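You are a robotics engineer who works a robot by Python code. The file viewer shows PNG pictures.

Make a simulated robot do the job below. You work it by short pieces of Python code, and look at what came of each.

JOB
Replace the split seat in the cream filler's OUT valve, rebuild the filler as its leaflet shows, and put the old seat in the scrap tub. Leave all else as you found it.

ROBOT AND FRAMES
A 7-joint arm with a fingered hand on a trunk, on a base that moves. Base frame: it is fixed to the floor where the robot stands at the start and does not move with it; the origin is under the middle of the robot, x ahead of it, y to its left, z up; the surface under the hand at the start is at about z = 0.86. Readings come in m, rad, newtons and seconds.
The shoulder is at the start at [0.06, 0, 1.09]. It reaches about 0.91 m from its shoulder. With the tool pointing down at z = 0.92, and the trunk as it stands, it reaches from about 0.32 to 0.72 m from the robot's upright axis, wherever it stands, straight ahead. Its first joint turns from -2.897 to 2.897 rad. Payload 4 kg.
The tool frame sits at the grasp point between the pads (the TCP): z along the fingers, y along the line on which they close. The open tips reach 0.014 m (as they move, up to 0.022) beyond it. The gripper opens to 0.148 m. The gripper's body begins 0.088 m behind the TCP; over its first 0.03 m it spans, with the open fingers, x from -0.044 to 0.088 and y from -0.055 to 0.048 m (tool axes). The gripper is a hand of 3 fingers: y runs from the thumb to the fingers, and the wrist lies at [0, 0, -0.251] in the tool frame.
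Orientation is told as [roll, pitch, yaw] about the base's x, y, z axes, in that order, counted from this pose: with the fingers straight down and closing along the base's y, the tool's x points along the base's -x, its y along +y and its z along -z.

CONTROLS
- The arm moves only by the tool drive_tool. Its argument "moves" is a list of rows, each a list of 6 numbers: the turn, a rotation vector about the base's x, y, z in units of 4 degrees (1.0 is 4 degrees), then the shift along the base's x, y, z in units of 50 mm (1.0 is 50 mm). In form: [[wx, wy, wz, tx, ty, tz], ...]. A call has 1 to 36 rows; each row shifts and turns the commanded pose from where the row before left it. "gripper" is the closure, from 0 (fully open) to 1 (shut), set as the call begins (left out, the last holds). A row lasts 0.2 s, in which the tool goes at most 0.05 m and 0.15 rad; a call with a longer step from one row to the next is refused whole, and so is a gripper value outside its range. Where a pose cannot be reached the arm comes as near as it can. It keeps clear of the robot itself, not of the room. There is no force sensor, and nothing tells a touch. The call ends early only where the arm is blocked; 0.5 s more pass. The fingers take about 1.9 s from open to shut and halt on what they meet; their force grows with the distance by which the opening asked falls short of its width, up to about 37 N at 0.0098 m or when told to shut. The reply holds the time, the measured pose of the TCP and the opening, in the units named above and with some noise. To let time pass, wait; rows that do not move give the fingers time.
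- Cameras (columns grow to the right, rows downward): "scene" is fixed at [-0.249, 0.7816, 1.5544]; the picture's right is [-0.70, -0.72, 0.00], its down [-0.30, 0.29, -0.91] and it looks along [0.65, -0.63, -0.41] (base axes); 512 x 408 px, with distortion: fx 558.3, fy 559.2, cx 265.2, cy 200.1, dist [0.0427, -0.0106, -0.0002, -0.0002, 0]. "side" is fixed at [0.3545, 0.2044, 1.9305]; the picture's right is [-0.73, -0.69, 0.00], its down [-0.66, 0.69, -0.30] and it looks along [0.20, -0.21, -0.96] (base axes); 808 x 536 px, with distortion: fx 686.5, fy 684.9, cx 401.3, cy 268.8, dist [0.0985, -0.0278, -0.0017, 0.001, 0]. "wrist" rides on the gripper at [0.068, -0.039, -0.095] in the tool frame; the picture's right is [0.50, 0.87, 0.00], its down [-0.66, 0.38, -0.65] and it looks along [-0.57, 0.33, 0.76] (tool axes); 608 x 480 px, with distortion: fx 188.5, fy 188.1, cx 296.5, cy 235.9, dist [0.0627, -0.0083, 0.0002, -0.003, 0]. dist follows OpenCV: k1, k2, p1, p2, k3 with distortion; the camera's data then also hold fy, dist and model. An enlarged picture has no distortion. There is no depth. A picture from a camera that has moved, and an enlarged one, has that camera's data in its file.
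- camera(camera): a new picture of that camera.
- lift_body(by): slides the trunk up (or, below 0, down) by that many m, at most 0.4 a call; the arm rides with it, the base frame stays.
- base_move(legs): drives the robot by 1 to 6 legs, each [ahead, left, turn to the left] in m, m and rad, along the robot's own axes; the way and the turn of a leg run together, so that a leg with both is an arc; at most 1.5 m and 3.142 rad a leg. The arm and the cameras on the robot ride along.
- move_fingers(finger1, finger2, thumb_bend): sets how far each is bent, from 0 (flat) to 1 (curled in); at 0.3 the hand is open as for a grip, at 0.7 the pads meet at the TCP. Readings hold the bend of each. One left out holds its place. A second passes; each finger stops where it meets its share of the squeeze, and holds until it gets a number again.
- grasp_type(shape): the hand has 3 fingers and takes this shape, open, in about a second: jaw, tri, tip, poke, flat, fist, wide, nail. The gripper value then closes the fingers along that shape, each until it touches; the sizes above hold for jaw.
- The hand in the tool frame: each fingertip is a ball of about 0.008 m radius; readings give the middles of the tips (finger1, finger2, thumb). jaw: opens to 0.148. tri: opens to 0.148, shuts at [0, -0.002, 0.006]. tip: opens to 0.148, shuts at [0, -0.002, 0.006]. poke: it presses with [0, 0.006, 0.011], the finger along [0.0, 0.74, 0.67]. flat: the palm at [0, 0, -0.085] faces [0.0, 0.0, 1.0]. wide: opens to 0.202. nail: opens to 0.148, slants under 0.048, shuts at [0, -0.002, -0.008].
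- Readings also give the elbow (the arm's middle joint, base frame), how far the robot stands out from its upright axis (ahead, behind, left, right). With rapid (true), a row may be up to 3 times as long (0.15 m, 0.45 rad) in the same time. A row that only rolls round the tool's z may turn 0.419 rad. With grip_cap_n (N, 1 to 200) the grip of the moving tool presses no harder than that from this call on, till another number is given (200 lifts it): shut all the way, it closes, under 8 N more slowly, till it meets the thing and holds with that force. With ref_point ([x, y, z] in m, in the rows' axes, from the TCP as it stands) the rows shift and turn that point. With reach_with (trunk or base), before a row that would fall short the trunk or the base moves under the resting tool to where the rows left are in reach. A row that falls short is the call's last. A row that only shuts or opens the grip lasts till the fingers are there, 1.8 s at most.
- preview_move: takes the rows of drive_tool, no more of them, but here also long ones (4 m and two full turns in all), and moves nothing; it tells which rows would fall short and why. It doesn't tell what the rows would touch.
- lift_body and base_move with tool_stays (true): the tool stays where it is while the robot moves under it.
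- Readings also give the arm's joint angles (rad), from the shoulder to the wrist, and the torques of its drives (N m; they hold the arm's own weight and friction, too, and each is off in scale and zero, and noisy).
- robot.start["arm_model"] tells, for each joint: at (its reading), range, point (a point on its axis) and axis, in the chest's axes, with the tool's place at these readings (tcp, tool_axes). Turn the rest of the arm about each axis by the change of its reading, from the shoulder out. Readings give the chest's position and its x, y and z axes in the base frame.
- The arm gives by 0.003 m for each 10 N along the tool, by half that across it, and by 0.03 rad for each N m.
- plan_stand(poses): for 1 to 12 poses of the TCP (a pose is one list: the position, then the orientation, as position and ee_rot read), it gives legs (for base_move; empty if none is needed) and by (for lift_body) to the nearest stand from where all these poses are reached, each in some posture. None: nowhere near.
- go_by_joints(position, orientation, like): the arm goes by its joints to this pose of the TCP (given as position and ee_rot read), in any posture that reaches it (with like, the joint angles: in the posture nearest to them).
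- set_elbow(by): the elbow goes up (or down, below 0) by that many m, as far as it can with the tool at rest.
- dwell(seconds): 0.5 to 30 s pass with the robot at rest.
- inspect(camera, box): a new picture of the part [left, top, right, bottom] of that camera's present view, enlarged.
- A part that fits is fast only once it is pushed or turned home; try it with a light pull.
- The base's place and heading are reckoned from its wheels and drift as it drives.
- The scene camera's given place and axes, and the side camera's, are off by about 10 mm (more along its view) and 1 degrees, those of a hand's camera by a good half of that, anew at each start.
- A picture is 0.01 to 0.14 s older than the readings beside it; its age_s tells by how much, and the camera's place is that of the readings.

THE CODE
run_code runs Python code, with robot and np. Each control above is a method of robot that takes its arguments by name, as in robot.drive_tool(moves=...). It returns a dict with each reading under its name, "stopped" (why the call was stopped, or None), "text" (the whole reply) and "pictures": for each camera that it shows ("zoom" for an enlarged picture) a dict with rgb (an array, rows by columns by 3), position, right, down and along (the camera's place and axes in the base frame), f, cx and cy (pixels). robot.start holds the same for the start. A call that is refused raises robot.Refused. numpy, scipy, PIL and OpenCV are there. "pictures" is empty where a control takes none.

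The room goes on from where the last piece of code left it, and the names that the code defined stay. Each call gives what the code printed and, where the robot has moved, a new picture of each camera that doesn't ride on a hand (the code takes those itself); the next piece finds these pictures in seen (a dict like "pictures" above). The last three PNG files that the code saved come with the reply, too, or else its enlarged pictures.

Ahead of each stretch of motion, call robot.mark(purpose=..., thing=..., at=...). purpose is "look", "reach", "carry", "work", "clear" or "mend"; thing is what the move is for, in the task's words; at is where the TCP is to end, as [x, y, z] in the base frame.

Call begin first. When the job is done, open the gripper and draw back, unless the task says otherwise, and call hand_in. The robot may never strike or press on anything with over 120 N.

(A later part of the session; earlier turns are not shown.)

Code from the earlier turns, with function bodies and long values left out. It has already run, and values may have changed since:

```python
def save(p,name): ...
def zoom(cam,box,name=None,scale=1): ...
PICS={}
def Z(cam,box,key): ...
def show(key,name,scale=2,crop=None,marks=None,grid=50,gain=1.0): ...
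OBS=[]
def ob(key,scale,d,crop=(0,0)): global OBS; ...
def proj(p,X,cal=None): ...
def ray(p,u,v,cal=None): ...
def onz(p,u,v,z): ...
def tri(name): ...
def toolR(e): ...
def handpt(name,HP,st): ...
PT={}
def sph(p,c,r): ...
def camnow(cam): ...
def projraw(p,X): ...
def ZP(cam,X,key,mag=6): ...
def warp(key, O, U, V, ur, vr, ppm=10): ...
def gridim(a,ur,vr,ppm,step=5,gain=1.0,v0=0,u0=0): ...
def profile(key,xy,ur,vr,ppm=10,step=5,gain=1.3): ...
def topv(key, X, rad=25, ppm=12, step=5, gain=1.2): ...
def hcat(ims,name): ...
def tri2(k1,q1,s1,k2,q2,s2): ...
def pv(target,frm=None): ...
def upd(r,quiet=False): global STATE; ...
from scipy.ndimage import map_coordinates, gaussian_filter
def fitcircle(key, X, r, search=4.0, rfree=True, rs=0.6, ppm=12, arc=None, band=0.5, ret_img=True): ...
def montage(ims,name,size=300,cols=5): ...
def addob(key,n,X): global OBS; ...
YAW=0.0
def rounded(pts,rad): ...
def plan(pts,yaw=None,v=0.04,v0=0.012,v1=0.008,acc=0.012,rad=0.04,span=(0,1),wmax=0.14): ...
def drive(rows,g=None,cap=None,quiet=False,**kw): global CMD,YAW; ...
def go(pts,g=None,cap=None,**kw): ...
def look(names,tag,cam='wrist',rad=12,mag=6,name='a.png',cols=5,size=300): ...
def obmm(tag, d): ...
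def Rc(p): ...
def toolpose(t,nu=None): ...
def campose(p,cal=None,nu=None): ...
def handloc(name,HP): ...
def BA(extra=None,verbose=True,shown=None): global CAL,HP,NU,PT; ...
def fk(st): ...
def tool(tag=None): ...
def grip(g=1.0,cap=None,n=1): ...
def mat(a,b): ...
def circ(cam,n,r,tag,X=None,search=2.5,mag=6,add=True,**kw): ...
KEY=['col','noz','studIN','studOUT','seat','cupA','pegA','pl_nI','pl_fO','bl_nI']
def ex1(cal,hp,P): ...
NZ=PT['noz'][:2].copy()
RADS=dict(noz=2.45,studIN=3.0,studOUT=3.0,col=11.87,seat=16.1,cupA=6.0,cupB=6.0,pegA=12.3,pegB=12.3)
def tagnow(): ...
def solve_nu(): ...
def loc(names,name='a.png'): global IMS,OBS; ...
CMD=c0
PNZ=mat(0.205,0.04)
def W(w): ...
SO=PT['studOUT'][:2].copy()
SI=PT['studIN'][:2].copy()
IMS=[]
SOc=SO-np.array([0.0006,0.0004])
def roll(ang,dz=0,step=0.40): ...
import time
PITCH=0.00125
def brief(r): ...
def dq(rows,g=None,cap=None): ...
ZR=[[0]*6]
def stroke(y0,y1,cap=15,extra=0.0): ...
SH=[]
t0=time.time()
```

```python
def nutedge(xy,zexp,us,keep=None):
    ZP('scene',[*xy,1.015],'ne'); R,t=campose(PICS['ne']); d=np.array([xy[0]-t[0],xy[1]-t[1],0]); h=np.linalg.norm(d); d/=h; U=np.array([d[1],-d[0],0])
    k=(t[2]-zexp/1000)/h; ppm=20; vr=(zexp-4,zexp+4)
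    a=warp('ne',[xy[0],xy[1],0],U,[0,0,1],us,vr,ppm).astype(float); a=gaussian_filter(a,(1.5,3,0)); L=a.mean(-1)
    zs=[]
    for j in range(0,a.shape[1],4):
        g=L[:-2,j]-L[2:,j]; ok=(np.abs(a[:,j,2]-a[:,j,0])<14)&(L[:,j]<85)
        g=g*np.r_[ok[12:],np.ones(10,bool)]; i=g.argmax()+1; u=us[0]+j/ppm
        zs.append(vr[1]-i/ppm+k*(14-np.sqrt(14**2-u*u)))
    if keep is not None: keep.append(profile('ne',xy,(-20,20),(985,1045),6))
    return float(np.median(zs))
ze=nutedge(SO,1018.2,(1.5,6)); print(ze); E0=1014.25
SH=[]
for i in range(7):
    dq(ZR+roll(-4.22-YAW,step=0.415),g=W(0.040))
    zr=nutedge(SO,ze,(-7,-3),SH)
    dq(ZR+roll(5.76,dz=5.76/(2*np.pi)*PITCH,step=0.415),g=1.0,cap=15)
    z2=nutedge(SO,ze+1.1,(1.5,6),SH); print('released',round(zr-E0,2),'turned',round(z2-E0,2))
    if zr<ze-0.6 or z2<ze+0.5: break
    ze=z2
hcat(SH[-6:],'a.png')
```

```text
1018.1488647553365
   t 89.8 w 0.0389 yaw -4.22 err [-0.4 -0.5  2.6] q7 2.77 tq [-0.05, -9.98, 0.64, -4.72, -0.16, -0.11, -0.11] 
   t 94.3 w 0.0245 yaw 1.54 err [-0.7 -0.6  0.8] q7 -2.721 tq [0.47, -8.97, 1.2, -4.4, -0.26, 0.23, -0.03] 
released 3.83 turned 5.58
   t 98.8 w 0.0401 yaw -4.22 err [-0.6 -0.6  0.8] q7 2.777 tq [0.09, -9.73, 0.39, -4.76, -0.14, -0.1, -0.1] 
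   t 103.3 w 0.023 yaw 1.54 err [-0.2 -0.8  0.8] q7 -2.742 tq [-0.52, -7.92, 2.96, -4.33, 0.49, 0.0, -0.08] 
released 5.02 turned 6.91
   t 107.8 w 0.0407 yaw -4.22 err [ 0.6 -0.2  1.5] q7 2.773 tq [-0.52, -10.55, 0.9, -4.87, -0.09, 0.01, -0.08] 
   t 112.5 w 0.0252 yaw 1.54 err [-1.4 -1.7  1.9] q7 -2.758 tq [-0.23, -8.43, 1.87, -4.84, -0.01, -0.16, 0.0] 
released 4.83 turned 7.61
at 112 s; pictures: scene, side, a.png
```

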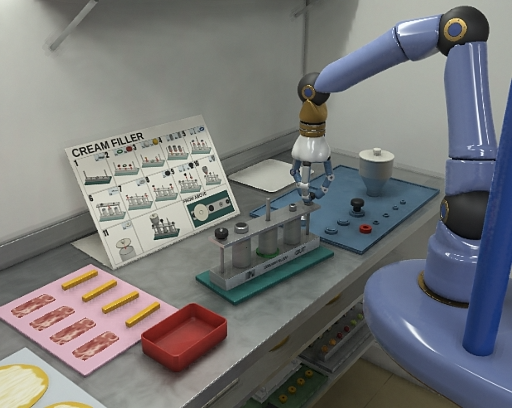

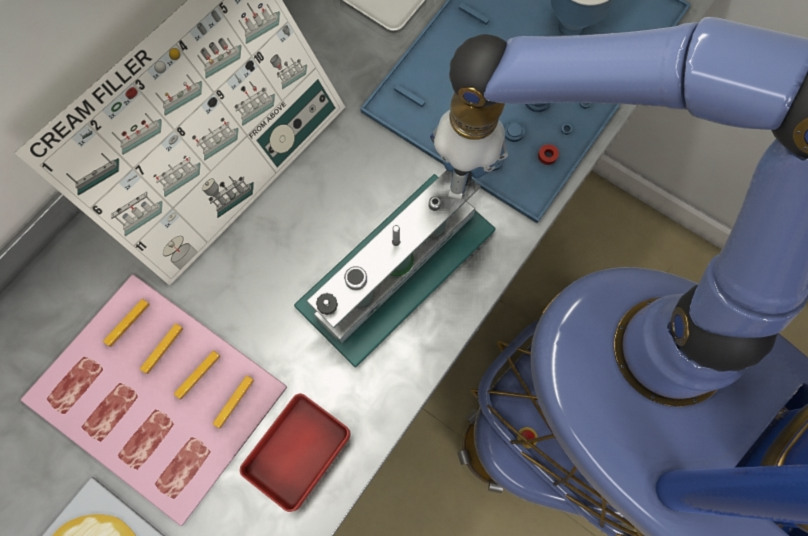

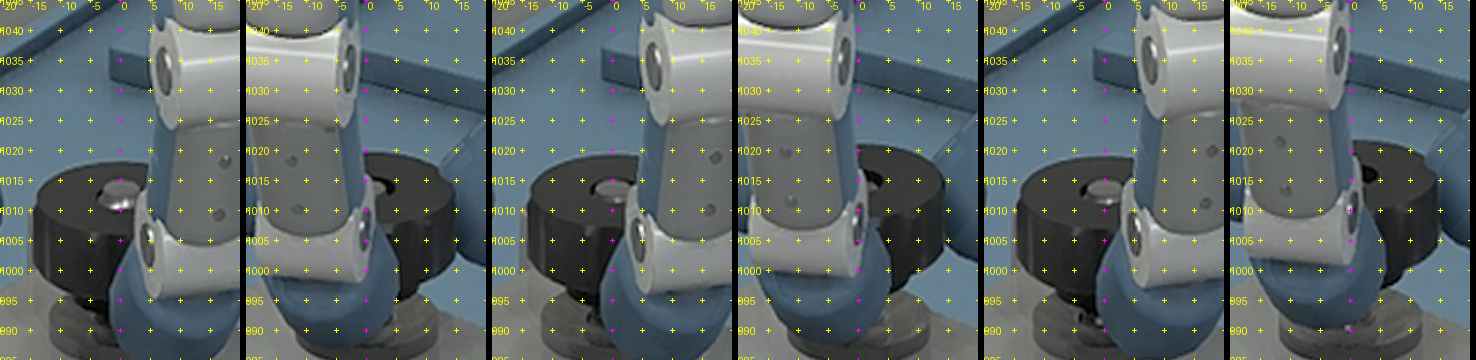

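```python
PNO=PT['pegA'][:2].copy(); print(PT['pegA'])
robot.mark(purpose='carry',thing='OUT nut',at=[*PNO,0.896])
go([[*SOc,1.045]],v=0.01,v0=0.005,v1=0.01,acc=0.003); tool()
ZP('scene',[*SO,1.015],'t1'); hcat([profile('t1',SO,(-40,40),(975,1060),10)],'a.png')
Z('wrist',[240,160,370,265],'t2'); show('t2','c.png',1.5)
```

```text
[ 0.6021 -0.277   0.8785]
t 114.2 pos [0.5859, -0.1663, 1.0466] rot [0.001, -0.006, 1.539] w 0.0257 stopped None
  tips [[0.017, 0.0101, 0.0044], [-0.0168, 0.0088, 0.0047], [0.0001, -0.0189, 0.0063]] bend [0.64, 0.64, 0.63]
  q [0.799, 0.244, 1.016, 1.922, -0.229, 1.098, -2.803] tq [-0.08, -7.74, 1.53, -5.1, -0.11, -0.12, -0.06] chest [0.14, -0.202, 1.0882]
  cmd [ 0.5863 -0.1652  1.045 ] 1.54 err mm [-0.4 -1.1  1.6]
  tool(cam) [ 0.5864 -0.1653  1.046 ] rpy [-0.0007 -0.0017  1.539 ] -cmd mm [ 0.1 -0.2  1. ] tips mid [0.1 0.  5.1] radii [19.8 19.  18.9]
at 114 s; pictures: scene, side, a.png, c.png
```

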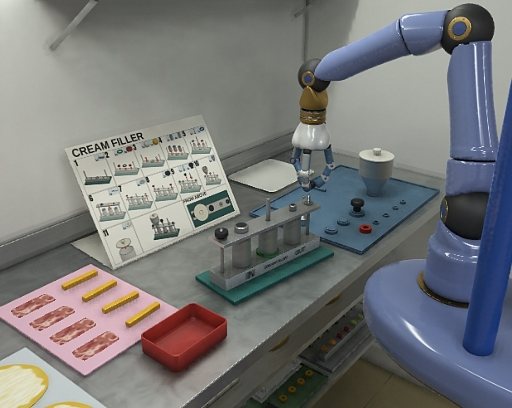

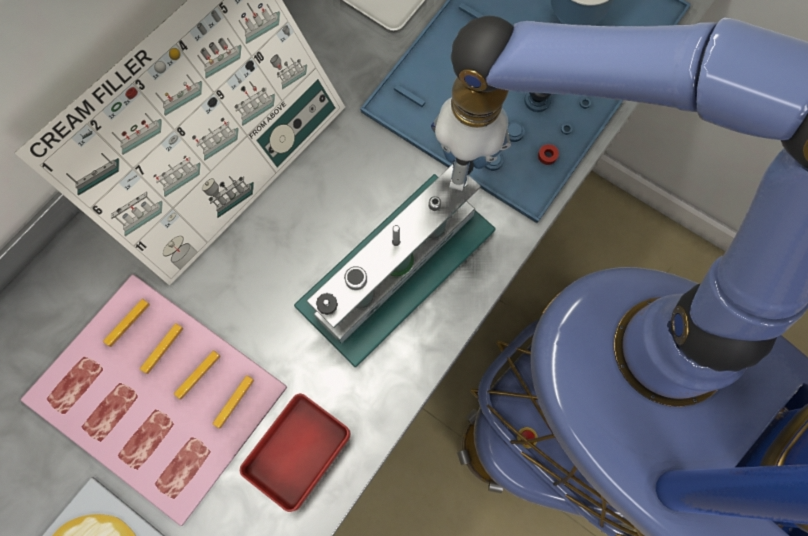

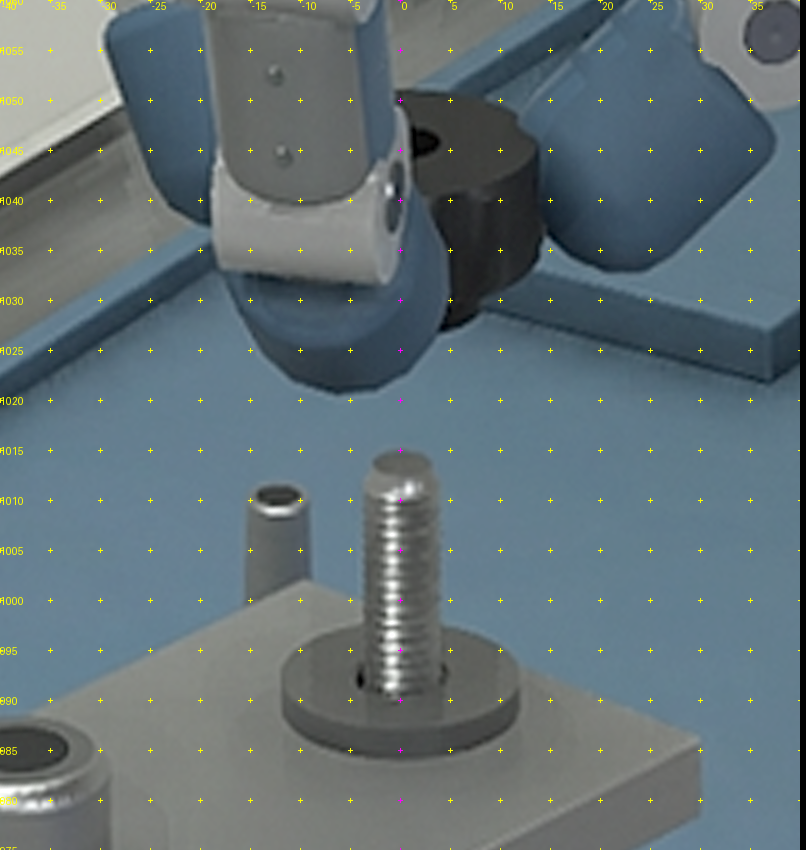

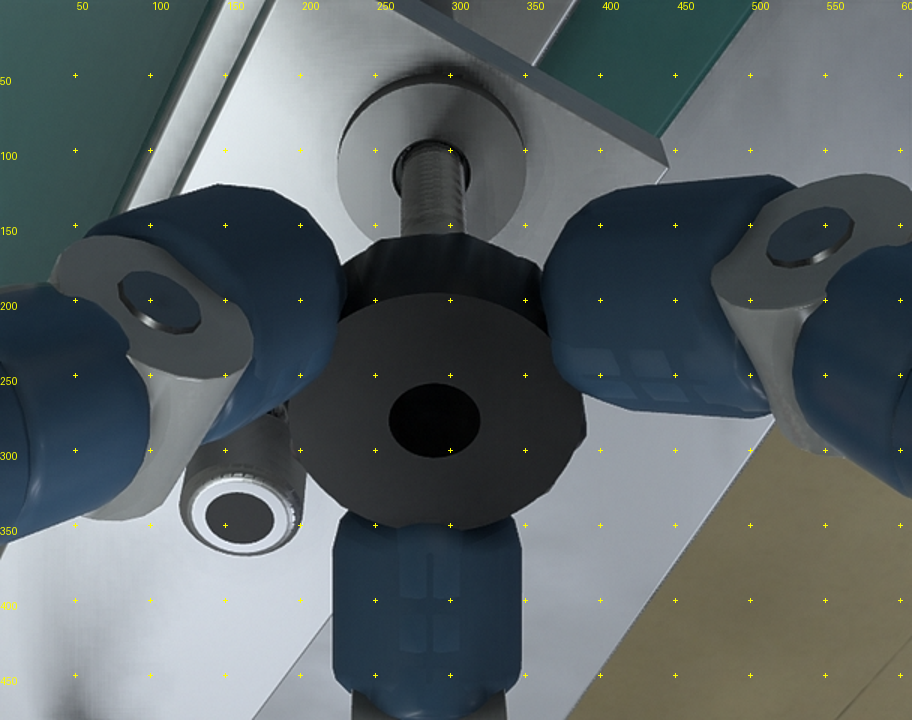

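```python
robot.mark(purpose='carry',thing='OUT nut',at=[*PNO,0.896])
go([[0.592,-0.20,1.05],[*PNO,1.03],[*PNO,0.8958]],yaw=0.2,v=0.03,v1=0.004,acc=0.008,rad=[0.02,0.04],span=(0,0.9)); tool()
ZP('scene',[*PNO,0.89],'t1'); a=profile('t1',PNO,(-40,40),(860,920),8)
robot.mark(purpose='clear',thing='OUT nut',at=[*PNO,0.95])
grip(W(0.042)); tool()
SIc=SI-np.array([0.0006,0.0004])
robot.mark(purpose='reach',thing='IN nut',at=[*SIc,1.011])
go([[*PNO,1.03],[0.56,-0.16,1.085],[0.56,0.0,1.09],[*SIc,1.075],[*SIc,1.035]],yaw=-2.3,v=0.035,rad=[0.04,0.06,0.05,0.025],span=(0.12,1)); tool()
ZP('scene',[*PNO,0.89],'t1'); b=profile('t1',PNO,(-30,30),(860,920),8); hcat([a,b],'b.png')
x=loc(['studIN','col'])
```

```text
t 117.3 pos [0.6015, -0.2766, 0.8971] rot [-0.001, -0.006, 0.198] w 0.0257 stopped None
  tips [[0.0163, 0.0086, 0.0046], [-0.0168, 0.0088, 0.0047], [0.0001, -0.0189, 0.0063]] bend [0.64, 0.64, 0.63]
  q [0.646, 0.504, 0.552, 2.025, -0.398, 0.714, -1.614] tq [0.54, -12.23, 1.75, -3.11, -0.11, 0.02, -0.14] chest [0.1399, -0.202, 1.0885]
  cmd [ 0.6021 -0.277   0.8958] 0.2 err mm [-0.6  0.4  1.3]
  tool(cam) [ 0.6028 -0.2779  0.8974] rpy [-0.0038 -0.0014  0.1996] -cmd mm [ 0.8 -0.9  1.6] tips mid [-0.1 -0.5  5.2] radii [18.4 19.  18.9]
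t 118.5 pos [0.6014, -0.2769, 0.8967] rot [-0.001, -0.006, 0.198] w 0.0425 stopped None
  tips [[0.0246, 0.0137, 0.0059], [-0.0254, 0.0145, 0.0061], [-0.0002, -0.029, 0.0054]] bend [0.59, 0.59, 0.59]
  q [0.646, 0.504, 0.552, 2.025, -0.398, 0.714, -1.614] tq [-0.13, -12.34, 1.92, -3.97, -0.05, -0.02, -0.07] chest [0.14, -0.202, 1.0884]
  cmd [ 0.6021 -0.277   0.8958] 0.2 err mm [-0.7  0.1  0.9]
  tool(cam) [ 0.6028 -0.2781  0.897 ] rpy [-0.0037 -0.001   0.1996] -cmd mm [ 0.7 -1.1  1.2] tips mid [-0.3 -0.3  5.8] radii [28.2 29.2 29. ]
t 123.2 pos [0.5901, 0.1064, 1.0354] rot [0.001, -0.003, -2.303] w 0.0425 stopped None
  tips [[0.0251, 0.0146, 0.0063], [-0.0254, 0.0145, 0.0061], [-0.0002, -0.029, 0.0054]] bend [0.58, 0.59, 0.58]
  q [-0.271, 0.517, 0.571, 1.494, -0.29, 1.218, 1.614] tq [0.42, -14.69, 2.41, -4.65, -0.02, -0.16, -0.11] chest [0.1401, -0.2018, 1.0878]
  cmd [0.5908 0.1052 1.035 ] -2.3 err mm [-0.7  1.2  0.4]
  tool(cam) [0.5919 0.1051 1.0372] rpy [ 0.0007 -0.0026 -2.3024] -cmd mm [ 1.1 -0.1  2.2] tips mid [-0.2  0.   5.9] radii [29.  29.2 29. ]
   studIN d mm [ 0.72 -2.36] r 3.02 inl 1.0
   col d mm [ 0.66 -2.31] r 12.04 inl 0.62
  TRUE [0.5912 0.1071 1.0368] rpy [ 0.0007 -0.0027 -2.3023] -cmd mm [0.37 1.94 1.78] nu [-0.1  0.   0.1 -0.7  2.  -0.4] res [-0.3 -0.5  0.2  0.3]
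at 123 s; pictures: scene, side, b.png, a.png
```

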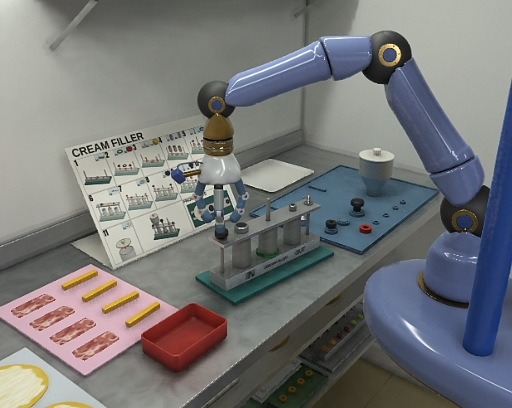

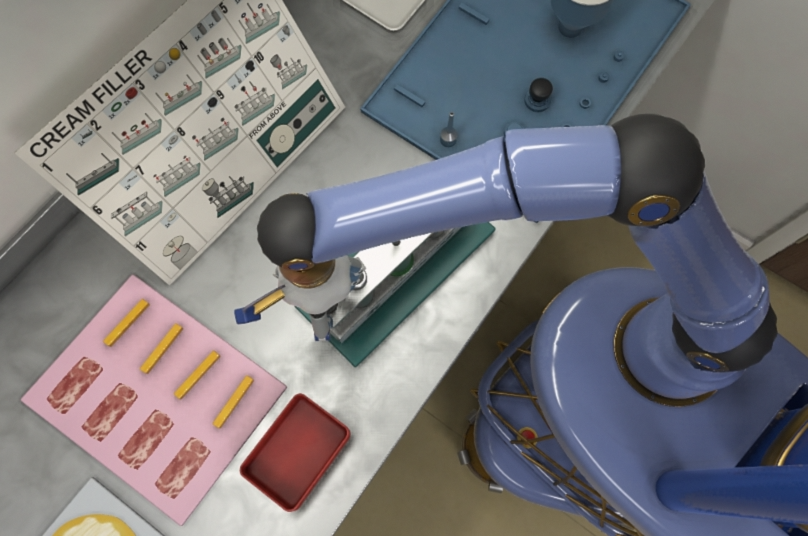

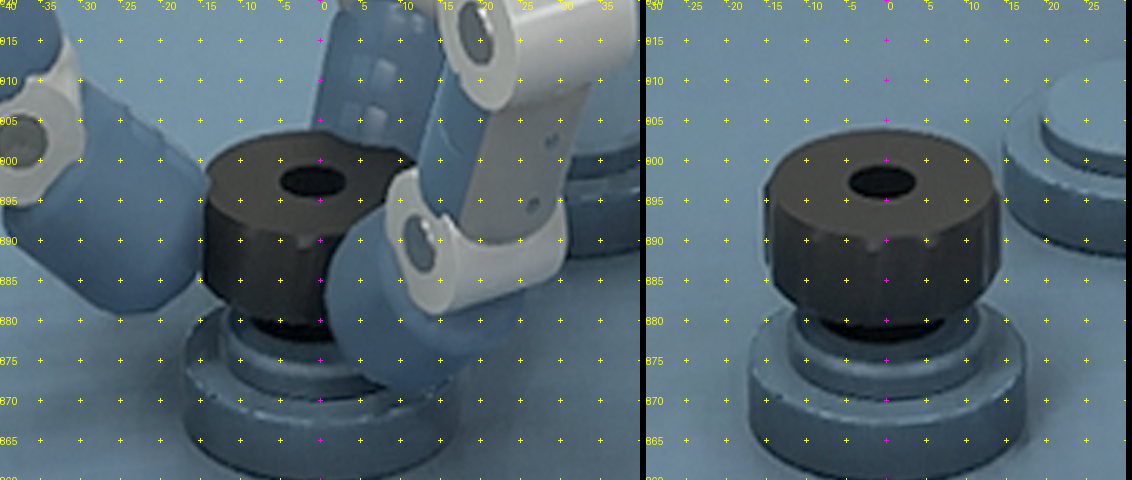

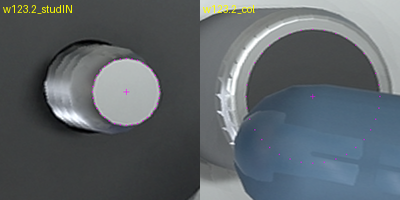

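```python
SIc=np.array([0.5910,0.1040])
robot.mark(purpose='reach',thing='IN nut',at=[*SIc,1.010])
go([[*SIc,1.018]],v=0.012,v0=0.008,v1=0.006,yaw=-2.9,g=W(0.039))
drive(plan([[*SIc,1.0100]],v=0.004,v0=0.004,v1=0.004,yaw=-3.45)); tool()
grip(1.0,25); tool()
ZP('scene',[*SI,1.01],'t1'); a=profile('t1',SI,(-50,50),(975,1045),8)
robot.mark(purpose='work',thing='IN nut (unscrew)',at=[*SIc,1.015])
dq(roll(4.9,dz=4.9/(2*np.pi)*PITCH,step=0.35)); tool()
ZP('scene',[*SI,1.01],'t1'); b=profile('t1',SI,(-50,50),(975,1045),8); hcat([a,b],'a.png')
```

```text
t 124.8 pos [0.5892, 0.1039, 1.0196] rot [-0.003, -0.001, -2.906] w 0.0385 stopped None
  tips [[0.023, 0.0141, 0.0062], [-0.0239, 0.0141, 0.0059], [0.0, -0.0272, 0.0054]] bend [0.6, 0.59, 0.59]
  q [-0.361, 0.503, 0.426, 1.532, -0.216, 1.154, 2.162] tq [-0.13, -14.04, 1.66, -5.1, -0.01, -0.02, -0.02] chest [0.1399, -0.202, 1.0878]
  cmd [0.591 0.104 1.018] -2.9 err mm [-1.8 -0.1  1.6]
t 126.2 pos [0.591, 0.105, 1.0115] rot [0.001, -0.003, 2.828] w 0.0385 stopped None
  tips [[0.023, 0.0141, 0.0062], [-0.0239, 0.0141, 0.0059], [0.0, -0.0272, 0.0054]] bend [0.6, 0.59, 0.59]
  q [-0.422, 0.501, 0.339, 1.543, -0.175, 1.127, 2.677] tq [0.36, -15.03, 1.29, -4.81, -0.11, -0.07, -0.07] chest [0.14, -0.202, 1.0877]
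  cmd [0.591 0.104 1.01 ] -3.45 err mm [0.  1.  1.5]
  tool(cam) [0.5914 0.1048 1.0114] rpy [-0.0021 -0.0005  2.8309] -cmd mm [0.4 0.8 1.4] tips mid [-0.3  0.3  5.8] radii [27.  27.7 27.2]
t 128.0 pos [0.5915, 0.105, 1.0097] rot [0.001, -0.003, 2.83] w 0.0226 stopped None
  tips [[0.0162, 0.0113, 0.0056], [-0.0158, 0.0098, 0.0059], [-0.0009, -0.0178, 0.0048]] bend [0.64, 0.64, 0.64]
  q [-0.422, 0.501, 0.339, 1.545, -0.175, 1.127, 2.676] tq [0.28, -16.99, 1.86, -5.93, 0.12, 0.25, -0.13] chest [0.1403, -0.2017, 1.0877]
  cmd [0.591 0.104 1.01 ] -3.45 err mm [ 0.5  1.  -0.3]
  tool(cam) [0.5914 0.1044 1.0103] rpy [ 0.0012 -0.0012  2.8346] -cmd mm [0.4 0.4 0.3] tips mid [-0.2  1.1  5.4] radii [19.8 18.6 17.8]
   t 131.7 w 0.0232 yaw 1.45 err [-0.6  1.1  0. ] q7 -1.73 tq [1.6, -16.7, 7.3, -4.95, -0.86, -0.19, -0.12] 
  tool(cam) [0.5906 0.1039 1.0125] rpy [0.0014 0.002  1.4498] -cmd mm [-0.4 -0.1  1.5] tips mid [-0.4  0.8  5.1] radii [18.7 18.6 17.8]
at 132 s; pictures: scene, side, a.png
```

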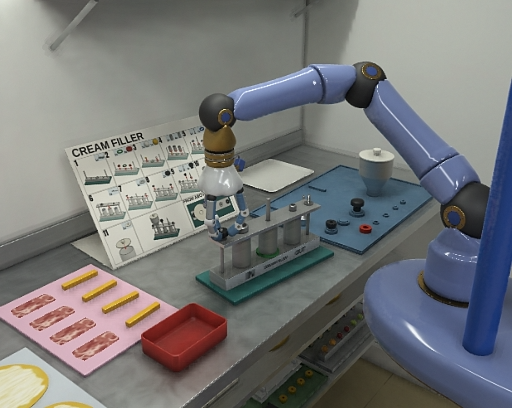

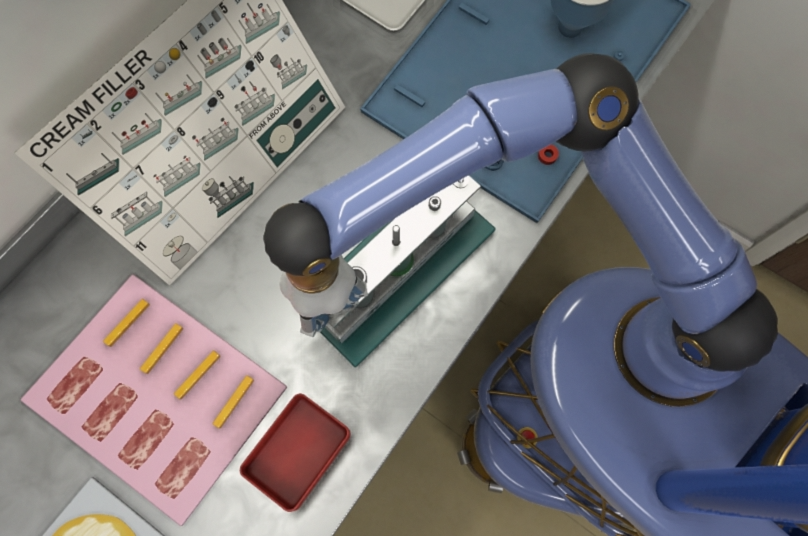

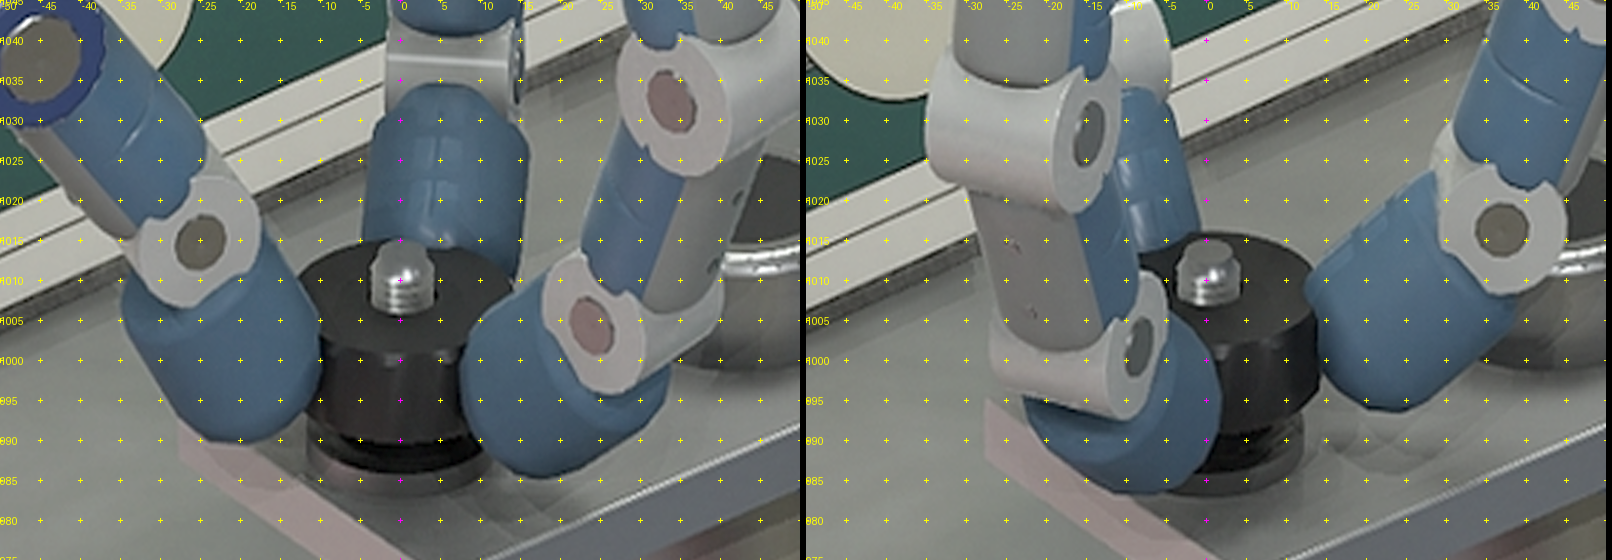

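```python
def back(y,lift=0.004,w=0.039):
    d=y-YAW; s=np.sign(d)*0.1
    up=[[0,0,float(np.degrees(s)/4),0,0,lift/0.05]]; dn=[[0,0,float(np.degrees(s)/4),0,0,-lift/0.05]]
    return dq(ZR+(up+roll(d-2*s,step=0.415)+dn if lift else roll(d,step=0.415)),g=W(w))
def turn(y,cap=15,extra=0.0,step=0.415):
    d=y-YAW; return dq(ZR+roll(d,dz=d/(2*np.pi)*PITCH+extra,step=step),g=1.0,cap=cap)
SH=[]
for i,(ye,lf) in enumerate([(2.6,0.004),(2.6,0.003),(2.6,0.002),(1.05,0)]):
    back(-3.45,lf); ZP('scene',[*SI,1.01],'t1'); SH.append(profile('t1',SI,(-20,20),(980,1035),8))
    turn(ye)
ZP('scene',[*SI,1.01],'t1'); SH.append(profile('t1',SI,(-20,20),(980,1035),8)); hcat(SH,'a.png'); tool()
```

```text
t 136.5 w 0.0399 yaw -3.45 err [-0.5  0.6  2.4] q7 2.676 tq [0.16, -15.0, 1.46, -5.11, -0.09, -0.09, -0.08] 
   t 141.2 w 0.025 yaw 2.6 err [-0.9  1.1  2.2] q7 -2.793 tq [-0.18, -15.57, 7.75, -3.3, -0.32, -0.15, -0.07] 
   t 146.3 w 0.0383 yaw -3.45 err [-0.5  1.   2.4] q7 2.672 tq [0.44, -14.98, 1.18, -4.99, -0.11, -0.07, -0.12] 
   t 150.6 w 0.0252 yaw 2.6 err [-0.4 -0.4  2.6] q7 -2.801 tq [-0.4, -15.37, 8.4, -1.66, 0.52, 0.24, -0.09] 
   t 155.6 w 0.0401 yaw -3.45 err [-0.4 -0.3  2. ] q7 2.69 tq [-0.17, -14.76, 1.54, -4.92, -0.14, -0.14, -0.1] 
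   t 160.3 w 0.0236 yaw 2.6 err [-1.2  1.9  2. ] q7 -2.796 tq [1.26, -15.84, 7.14, -3.42, -0.8, 0.36, -0.03] 
   t 165.0 w 0.0395 yaw -3.45 err [-0.7 -0.4  2.5] q7 2.688 tq [-0.31, -14.22, 1.67, -5.39, -0.14, -0.01, -0.1] 
   t 168.9 w 0.0221 yaw 1.05 err [-1.1 -0.9  2.8] q7 -1.367 tq [0.13, -14.65, 5.78, -3.26, -0.07, -0.09, -0.06] 
  tool(cam) [0.5913 0.1031 1.0197] rpy [-0.0004  0.002   1.0528] -cmd mm [ 0.3 -0.9  4.3] tips mid [-0.5  0.5  6.1] radii [18.6 19.8 18.5]
at 169 s; pictures: scene, side, a.png
```

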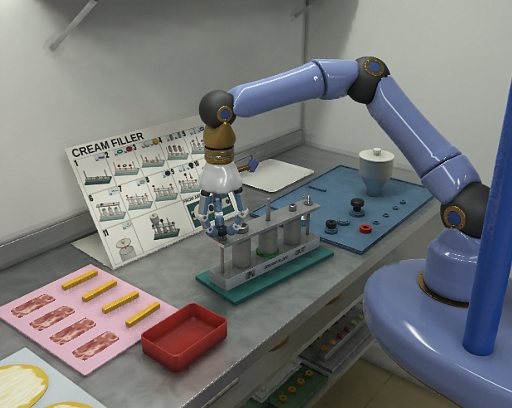

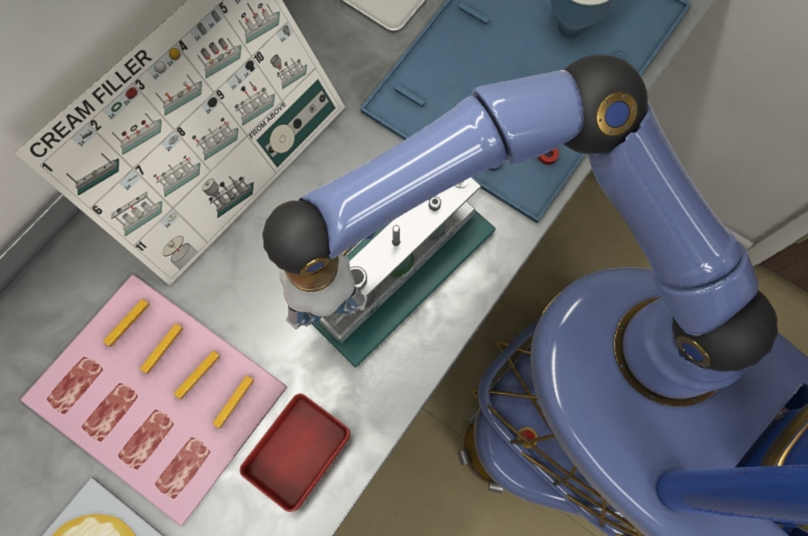

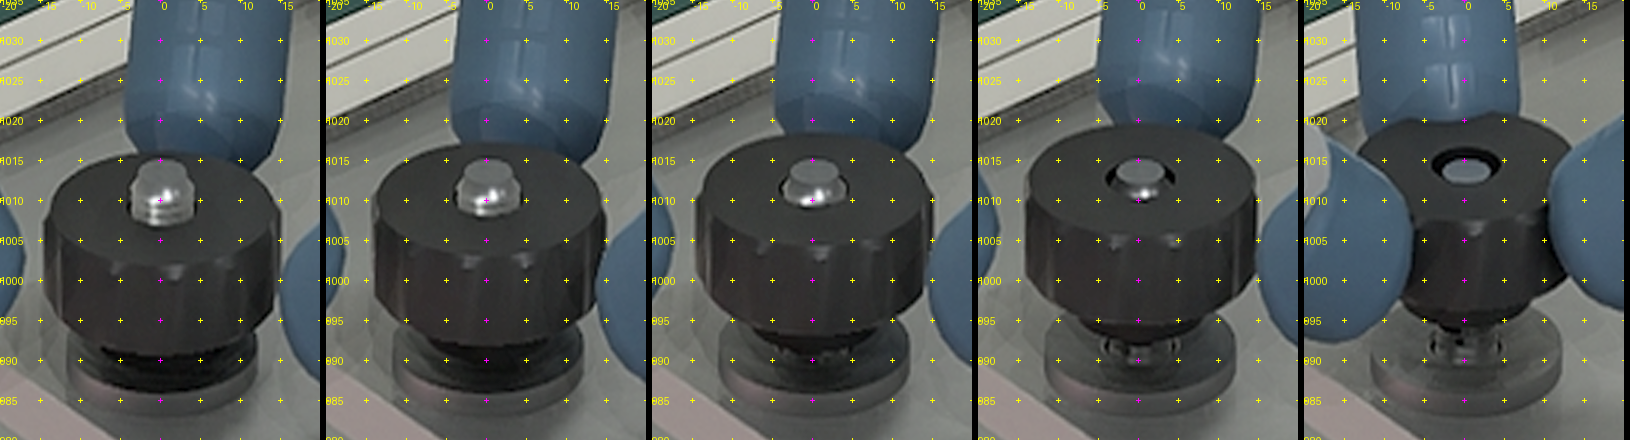

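```python
PNI=PT['pegB'][:2].copy(); print(PT['pegB'])
robot.mark(purpose='carry',thing='IN nut',at=[*PNI,0.9])
go([[*SIc,1.045]],v=0.01,v0=0.005,v1=0.01,acc=0.003); tool()
ZP('scene',[*SI,1.015],'t1'); a=profile('t1',SI,(-40,40),(975,1060),8)
Z('wrist',[240,160,370,265],'t2'); show('t2','c.png',1.2)
hcat([a],'a.png')
```

```text
[ 0.6119 -0.3414  0.8785]
t 170.1 pos [0.5894, 0.1043, 1.0472] rot [-0.001, -0.002, 1.047] w 0.0227 stopped None
  tips [[0.0157, 0.01, 0.0056], [-0.0171, 0.01, 0.0061], [0.0, -0.0185, 0.0065]] bend [0.64, 0.64, 0.64]
  q [0.106, 0.824, 1.323, 1.484, -0.798, 1.449, -1.391] tq [-0.23, -13.99, 5.79, -3.86, -0.09, 0.0, -0.04] chest [0.1396, -0.2007, 1.0904]
  cmd [0.591 0.104 1.045] 1.05 err mm [-1.6  0.3  2.2]
  tool(cam) [0.5905 0.1047 1.0484] rpy [-0.0008 -0.0005  1.0489] -cmd mm [-0.5  0.7  3.4] tips mid [-0.5  0.5  6.1] radii [18.6 19.8 18.5]
at 170 s; pictures: scene, side, c.png, a.png
```

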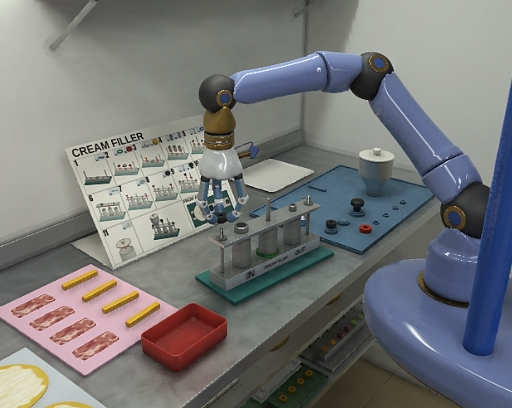

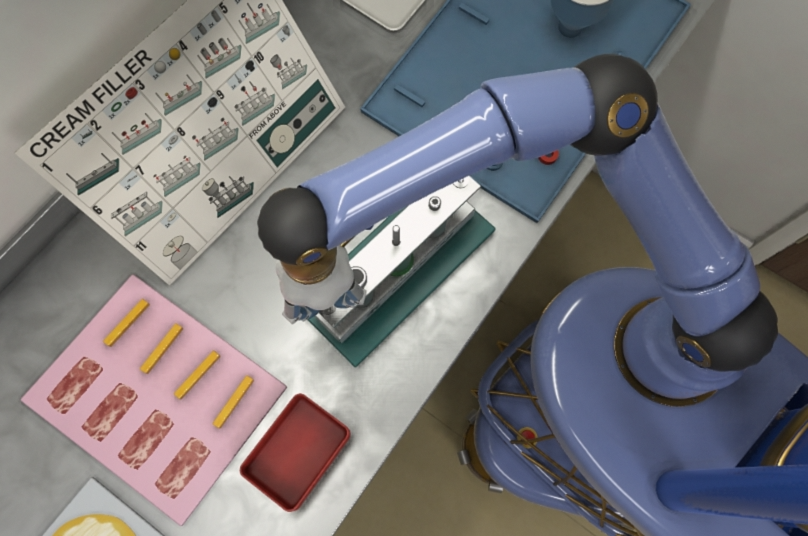

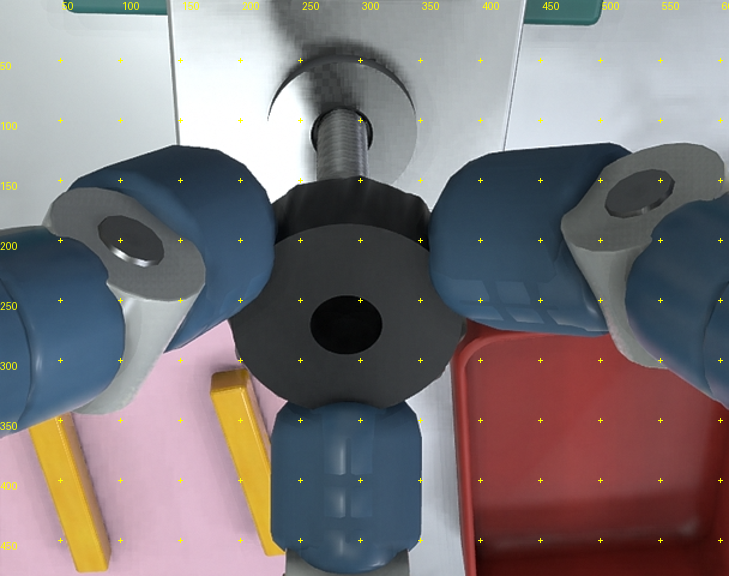

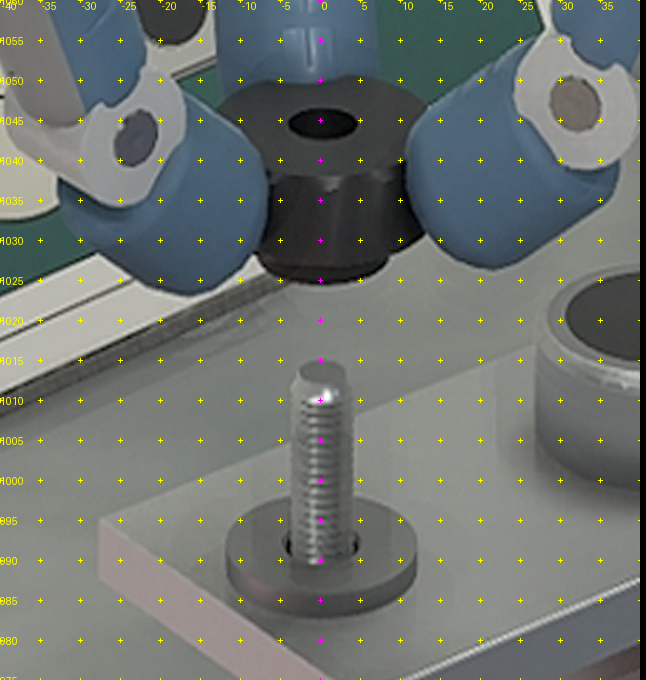

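```python
robot.mark(purpose='carry',thing='IN nut',at=[*PNI,0.9])
go([[0.575,0.06,1.07],[0.555,-0.12,1.07],[0.60,-0.31,1.0],[*PNI,0.96],[*PNI,0.8993]],yaw=0.65,v=0.04,v1=0.004,acc=0.009,rad=[0.03,0.08,0.04,0.025],span=(0,0.8)); tool()
ZP('scene',[*PNI,0.89],'t1'); a=profile('t1',PNI,(-40,40),(860,920),8)
robot.mark(purpose='clear',thing='IN nut',at=[*PNI,0.95])
grip(W(0.042)); tool()
FC=(SI+SO)/2; FD=(SO-SI)/np.linalg.norm(SO-SI); FN=np.array([-FD[1],FD[0]]); FY=np.arctan2(FN[1],FN[0]); print(FC,FD,FN,FY)
GP=FC+FN*0.0117
robot.mark(purpose='reach',thing='top plate',at=[*GP,0.989])
go([[*PNI,0.95]],v=0.03,v1=0.025)
go([[*PNI,1.02],[0.605,-0.2,1.09],[*GP,1.09],[*GP,1.03]],yaw=FY-np.pi/2,g=W(0.093),v0=0.02,v=0.035,rad=[0.04,0.06,0.025],span=(0.1,0.92)); tool()
ZP('scene',[*PNI,0.89],'t1'); b=profile('t1',PNI,(-30,30),(860,920),8); hcat([a,b],'b.png')
x=loc(['studOUT','spig'])
Z('wrist',[150,60,450,300],'t2'); show('t2','c.png',2)
```

```text
t 174.1 pos [0.6115, -0.342, 0.9018] rot [0.003, -0.002, 0.646] w 0.023 stopped None
  tips [[0.0153, 0.0093, 0.0047], [-0.0175, 0.0089, 0.005], [0.0001, -0.0192, 0.0066]] bend [0.65, 0.64, 0.64]
  q [1.23, 1.002, 1.306, 1.916, -1.079, 1.169, -1.712] tq [0.06, -13.9, 6.54, -1.98, -0.1, -0.11, 0.0] chest [0.1397, -0.2009, 1.0899]
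  cmd [ 0.6119 -0.3414  0.8993] 0.65 err mm [-0.4 -0.6  2.5]
  tool(cam) [ 0.6124 -0.3416  0.9019] rpy [0.0028 0.0009 0.6485] -cmd mm [ 0.5 -0.2  2.6] tips mid [-0.7 -0.3  5.4] radii [17.9 19.6 19.2]
t 175.3 pos [0.6116, -0.3419, 0.9022] rot [0.003, -0.002, 0.646] w 0.0418 stopped None
  tips [[0.0261, 0.0142, 0.0057], [-0.0248, 0.014, 0.0058], [-0.0004, -0.029, 0.0057]] bend [0.59, 0.59, 0.59]
  q [1.23, 1.002, 1.307, 1.918, -1.079, 1.169, -1.712] tq [-0.07, -13.38, 6.55, -2.34, -0.08, -0.03, -0.09] chest [0.1396, -0.2009, 1.0899]
  cmd [ 0.6119 -0.3414  0.8993] 0.65 err mm [-0.3 -0.5  2.9]
  tool(cam) [ 0.6125 -0.3414  0.9023] rpy [0.0019 0.0003 0.6487] -cmd mm [ 0.6 -0.1  3. ] tips mid [ 0.3 -0.3  5.7] radii [29.7 28.5 29. ]
[ 0.5891 -0.0296] [-0.0165 -0.9999] [ 0.9999 -0.0165] -0.016503885057263287
t 176.3 pos [0.6112, -0.3412, 0.952] rot [0.001, -0.004, 0.646] w 0.0415 stopped None
  tips [[0.0261, 0.0142, 0.0057], [-0.0248, 0.014, 0.0058], [-0.0004, -0.029, 0.0057]] bend [0.59, 0.59, 0.59]
  q [1.272, 0.944, 1.408, 1.88, -0.991, 1.26, -1.758] tq [-0.4, -12.31, 6.22, -2.8, -0.05, 0.04, -0.1] chest [0.1395, -0.2009, 1.0904]
  cmd [ 0.6119 -0.3414  0.95  ] 0.65 err mm [-0.7  0.2  2. ]
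t 181.1 pos [0.6005, -0.03, 1.0321] rot [-0.001, 0.0, -1.586] w 0.0931 stopped None
  tips [[0.0469, 0.0266, 0.0057], [-0.0471, 0.0272, 0.0061], [-0.0003, -0.0542, 0.0067]] bend [0.45, 0.45, 0.45]
  q [0.372, 0.456, 1.007, 1.766, -0.419, 1.154, 0.78] tq [-0.38, -10.42, 2.87, -4.8, -0.07, -0.09, -0.08] chest [0.1395, -0.2008, 1.0902]
  cmd [ 0.6008 -0.0298  1.03  ] -1.587 err mm [-0.3 -0.2  2.1]
  tool(cam) [ 0.6017 -0.0308  1.0341] rpy [-0.0007  0.0014 -1.5843] -cmd mm [ 0.9 -1.   4.1] tips mid [-0.2 -0.1  6.2] radii [53.9 54.4 54.2]
   studOUT d mm [0.79 1.49] r 3.2 inl 0.41
   spig d mm [ 1.02 -2.39] r 5.65 inl 0.38
  TRUE [ 0.6017 -0.0308  1.0341] rpy [-0.0007  0.0014 -1.5843] -cmd mm [ 0.87 -1.    4.08] nu [0. 0. 0. 0. 0. 0.] res []
at 181 s; pictures: scene, side, b.png, a.png, c.png
```

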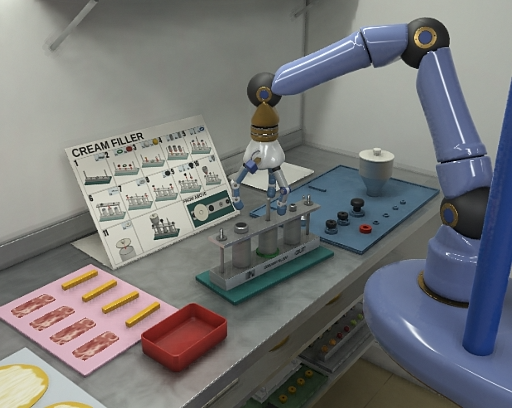

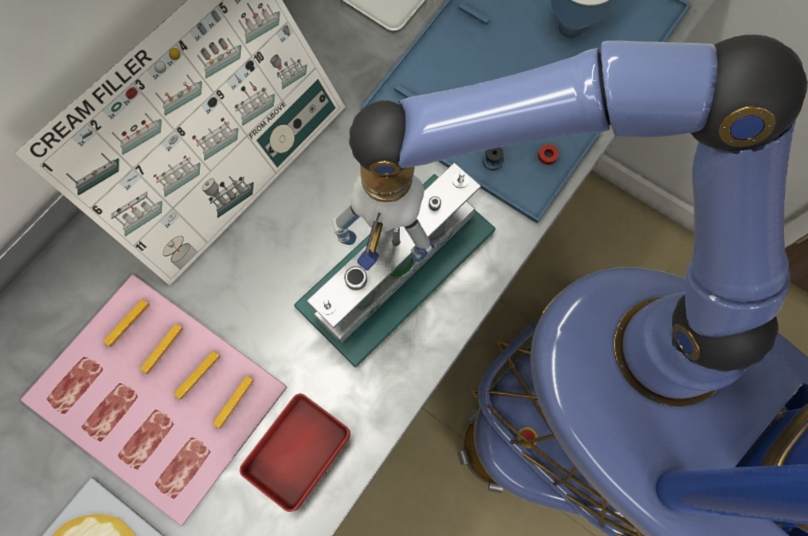

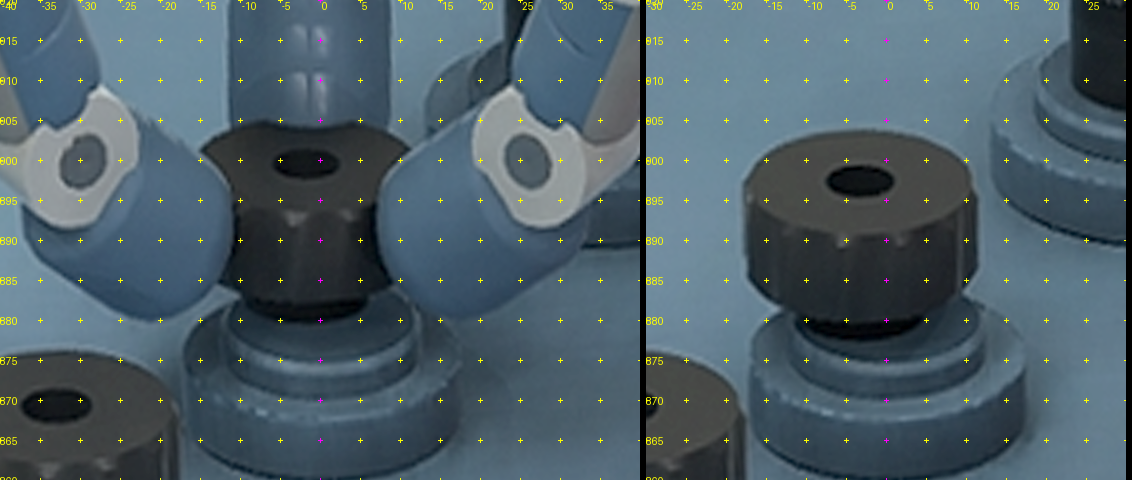

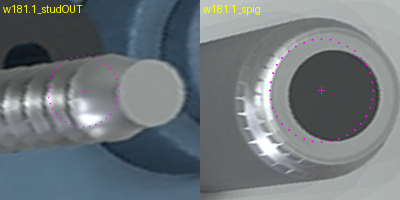

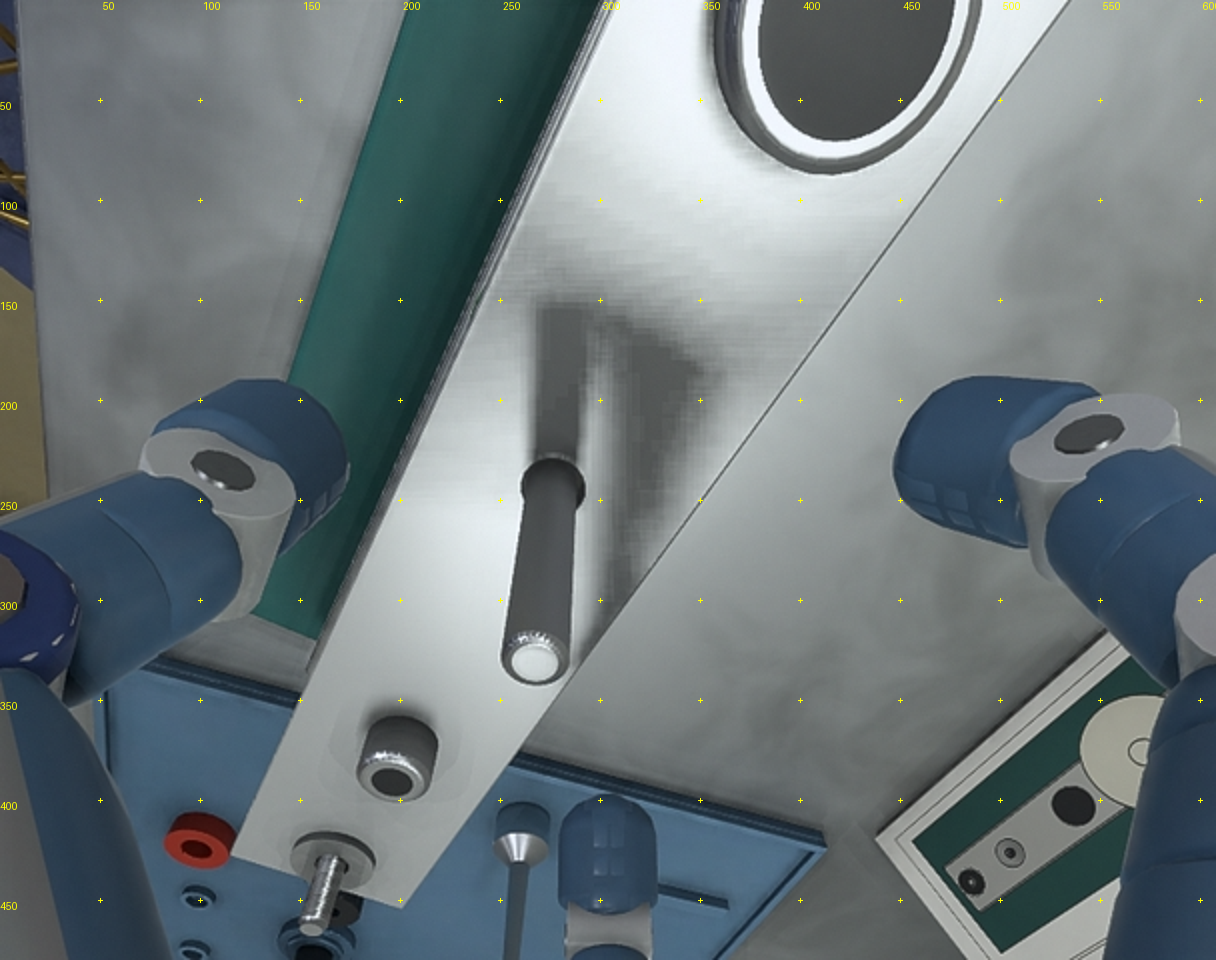

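```python
def loc(names,name='a.png',search=5):
    global IMS,OBS
    IMS=[]; tg=tagnow(); p=camnow('wrist')
    for n in names:
        r=RADS[n]; X=PT[n]; k=tg+n
        dist=np.linalg.norm(X-p['position']); mag=float(np.clip(0.33*480/(2*(r+5)/1000/dist*188)/1.0,2,6))
        ZP('wrist',X,k,mag); C,R,inl,im=fitcircle(k,X,r,search=search,rs=0.3,ppm=20 if r<5 else 12)
        print('  ',n,'d mm',np.round((C-X)[:2]*1000,2),'r',round(R,2),'inl',round(inl,2)); IMS.append((k,im))
        if inl>0.55: addob(k,n,C)
    if name: montage(IMS,name,200,7)
    return solve_nu()
x=loc(['studOUT','spig','col','seat','cupA','cupB'],search=6)
BA(ex1,shown=KEY+['spig','pegB'])
```

```text
studOUT d mm [ 0.66 -4.61] r 3.02 inl 0.99
   spig d mm [ 0.51 -3.7 ] r 5.0 inl 1.0
   col d mm [ 0.37 -2.12] r 12.11 inl 1.0
   seat d mm [ 0.7  -3.39] r 15.98 inl 0.9
   cupA d mm [ 1.03 -3.03] r 5.92 inl 0.93
   cupB d mm [ 1.01 -3.04] r 5.86 inl 0.91
  TRUE [ 0.6016 -0.0284  1.0327] rpy [-0.0015 -0.0004 -1.5859] -cmd mm [0.72 1.34 2.68] nu [-1.8  0.8 -1.6 -0.1  2.3 -1.4] res [ 0.3 -0.9  0.2  0.1  0.1 -0.   0.1 -0.  -0.7  0.3 -0.2  0.3]
scene [ 0.0073 -0.0038 -0.0122 -0.0033 -0.0053  0.0234] [0.0014 0.0014 0.0011 0.0018 0.0018 0.0014]
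side [ 0.0039  0.0015 -0.0054 -0.0022  0.0045  0.0086] [0.0013 0.0011 0.0013 0.001  0.0012 0.001 ]
wrist [ 0.0016  0.0007 -0.0065 -0.0038  0.0056  0.0004] [0.001  0.0012 0.0013 0.0002 0.0006 0.0007]
{'J2': array([ 0.0665, -0.0472,  0.009 ]), 'J3': array([ 0.0782, -0.0154,  0.0084])}
nu 0.0 [ 0.01  0.81 -0.99  0.48 -1.2   0.2 ] tool [ 0.396  -0.0454  1.3364] read [0.3923, -0.0438, 1.3354] cmd None
nu 2.2 [-0.26 -0.04 -0.43 -0.31 -0.34  0.05] tool [ 0.5365 -0.2457  1.3366] read [0.5347, -0.2458, 1.3357] cmd None
nu 5.3 [ 0.99 -0.31  1.46  0.05  0.2  -0.12] tool [0.5881 0.0553 1.1663] read [0.5882, 0.0556, 1.1661] cmd [0.588 0.055 1.165]
nu 23.3 [-0.74 -0.71 -0.76  1.01 -0.66  0.8 ] tool [ 0.5903 -0.0294  1.1002] read [0.5888, -0.0289, 1.0985] cmd [ 0.5894 -0.0302  1.1   ]
nu 38.3 [-0.14 -0.37  0.35  0.4  -1.05 -0.16] tool [ 0.5889 -0.1101  1.0509] read [0.5886, -0.1103, 1.0503] cmd [ 0.588  -0.1098  1.05  ]
nu 52.8 [ 0.07 -0.03 -0.1   0.22  0.82 -0.31] tool [ 0.5881 -0.165   1.0364] read [0.5863, -0.1639, 1.0357] cmd [ 0.5869 -0.1648  1.035 ]
nu 123.2 [-0.07  0.01  0.09 -0.5   0.78 -0.11] tool [0.5914 0.1059 1.0371] read [0.5901, 0.1064, 1.0354] cmd [0.5908 0.1052 1.035 ]
nu 181.1 [-0.63  0.25 -0.93  0.02  1.52 -0.75] tool [ 0.6017 -0.0293  1.0333] read [0.6005, -0.03, 1.0321] cmd [ 0.6008 -0.0298  1.03  ]
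bl_nI [0.5631 0.1183 0.9062] [0.0006 0.0006 0.0011]
col [0.5907 0.0495 1.0035] [0.0004 0.0005 0.0009]
cupA [ 0.5511 -0.4068  0.8734] [0.0007 0.0008 0.0012]
noz [ 0.5881 -0.1103  1.0746] [0.0004 0.0004 0.0009]
pegA [ 0.6022 -0.2776  0.8788] [0.0006 0.0006 0.0011]
pegB [ 0.6121 -0.3419  0.8788] [0.0007 0.0007 0.0011]
pl_fO [ 0.6134 -0.1807  0.9889] [0.0005 0.0005 0.001 ]
pl_nI [0.5653 0.1194 0.9886] [0.0005 0.0006 0.0009]
seat [ 0.5422 -0.3475  0.8804] [0.0007 0.0007 0.0011]
spig [ 0.5881 -0.1105  1.0036] [0.0005 0.0006 0.0009]
studIN [0.5916 0.1046 1.0139] [0.0005 0.0005 0.0009]
studOUT [ 0.5871 -0.1653  1.0139] [0.0005 0.0005 0.0009]
rms 0.4855215945960049
  big ('sd1', 'seat') [3.0348 0.0179]
at 181 s; pictures: a.png
```

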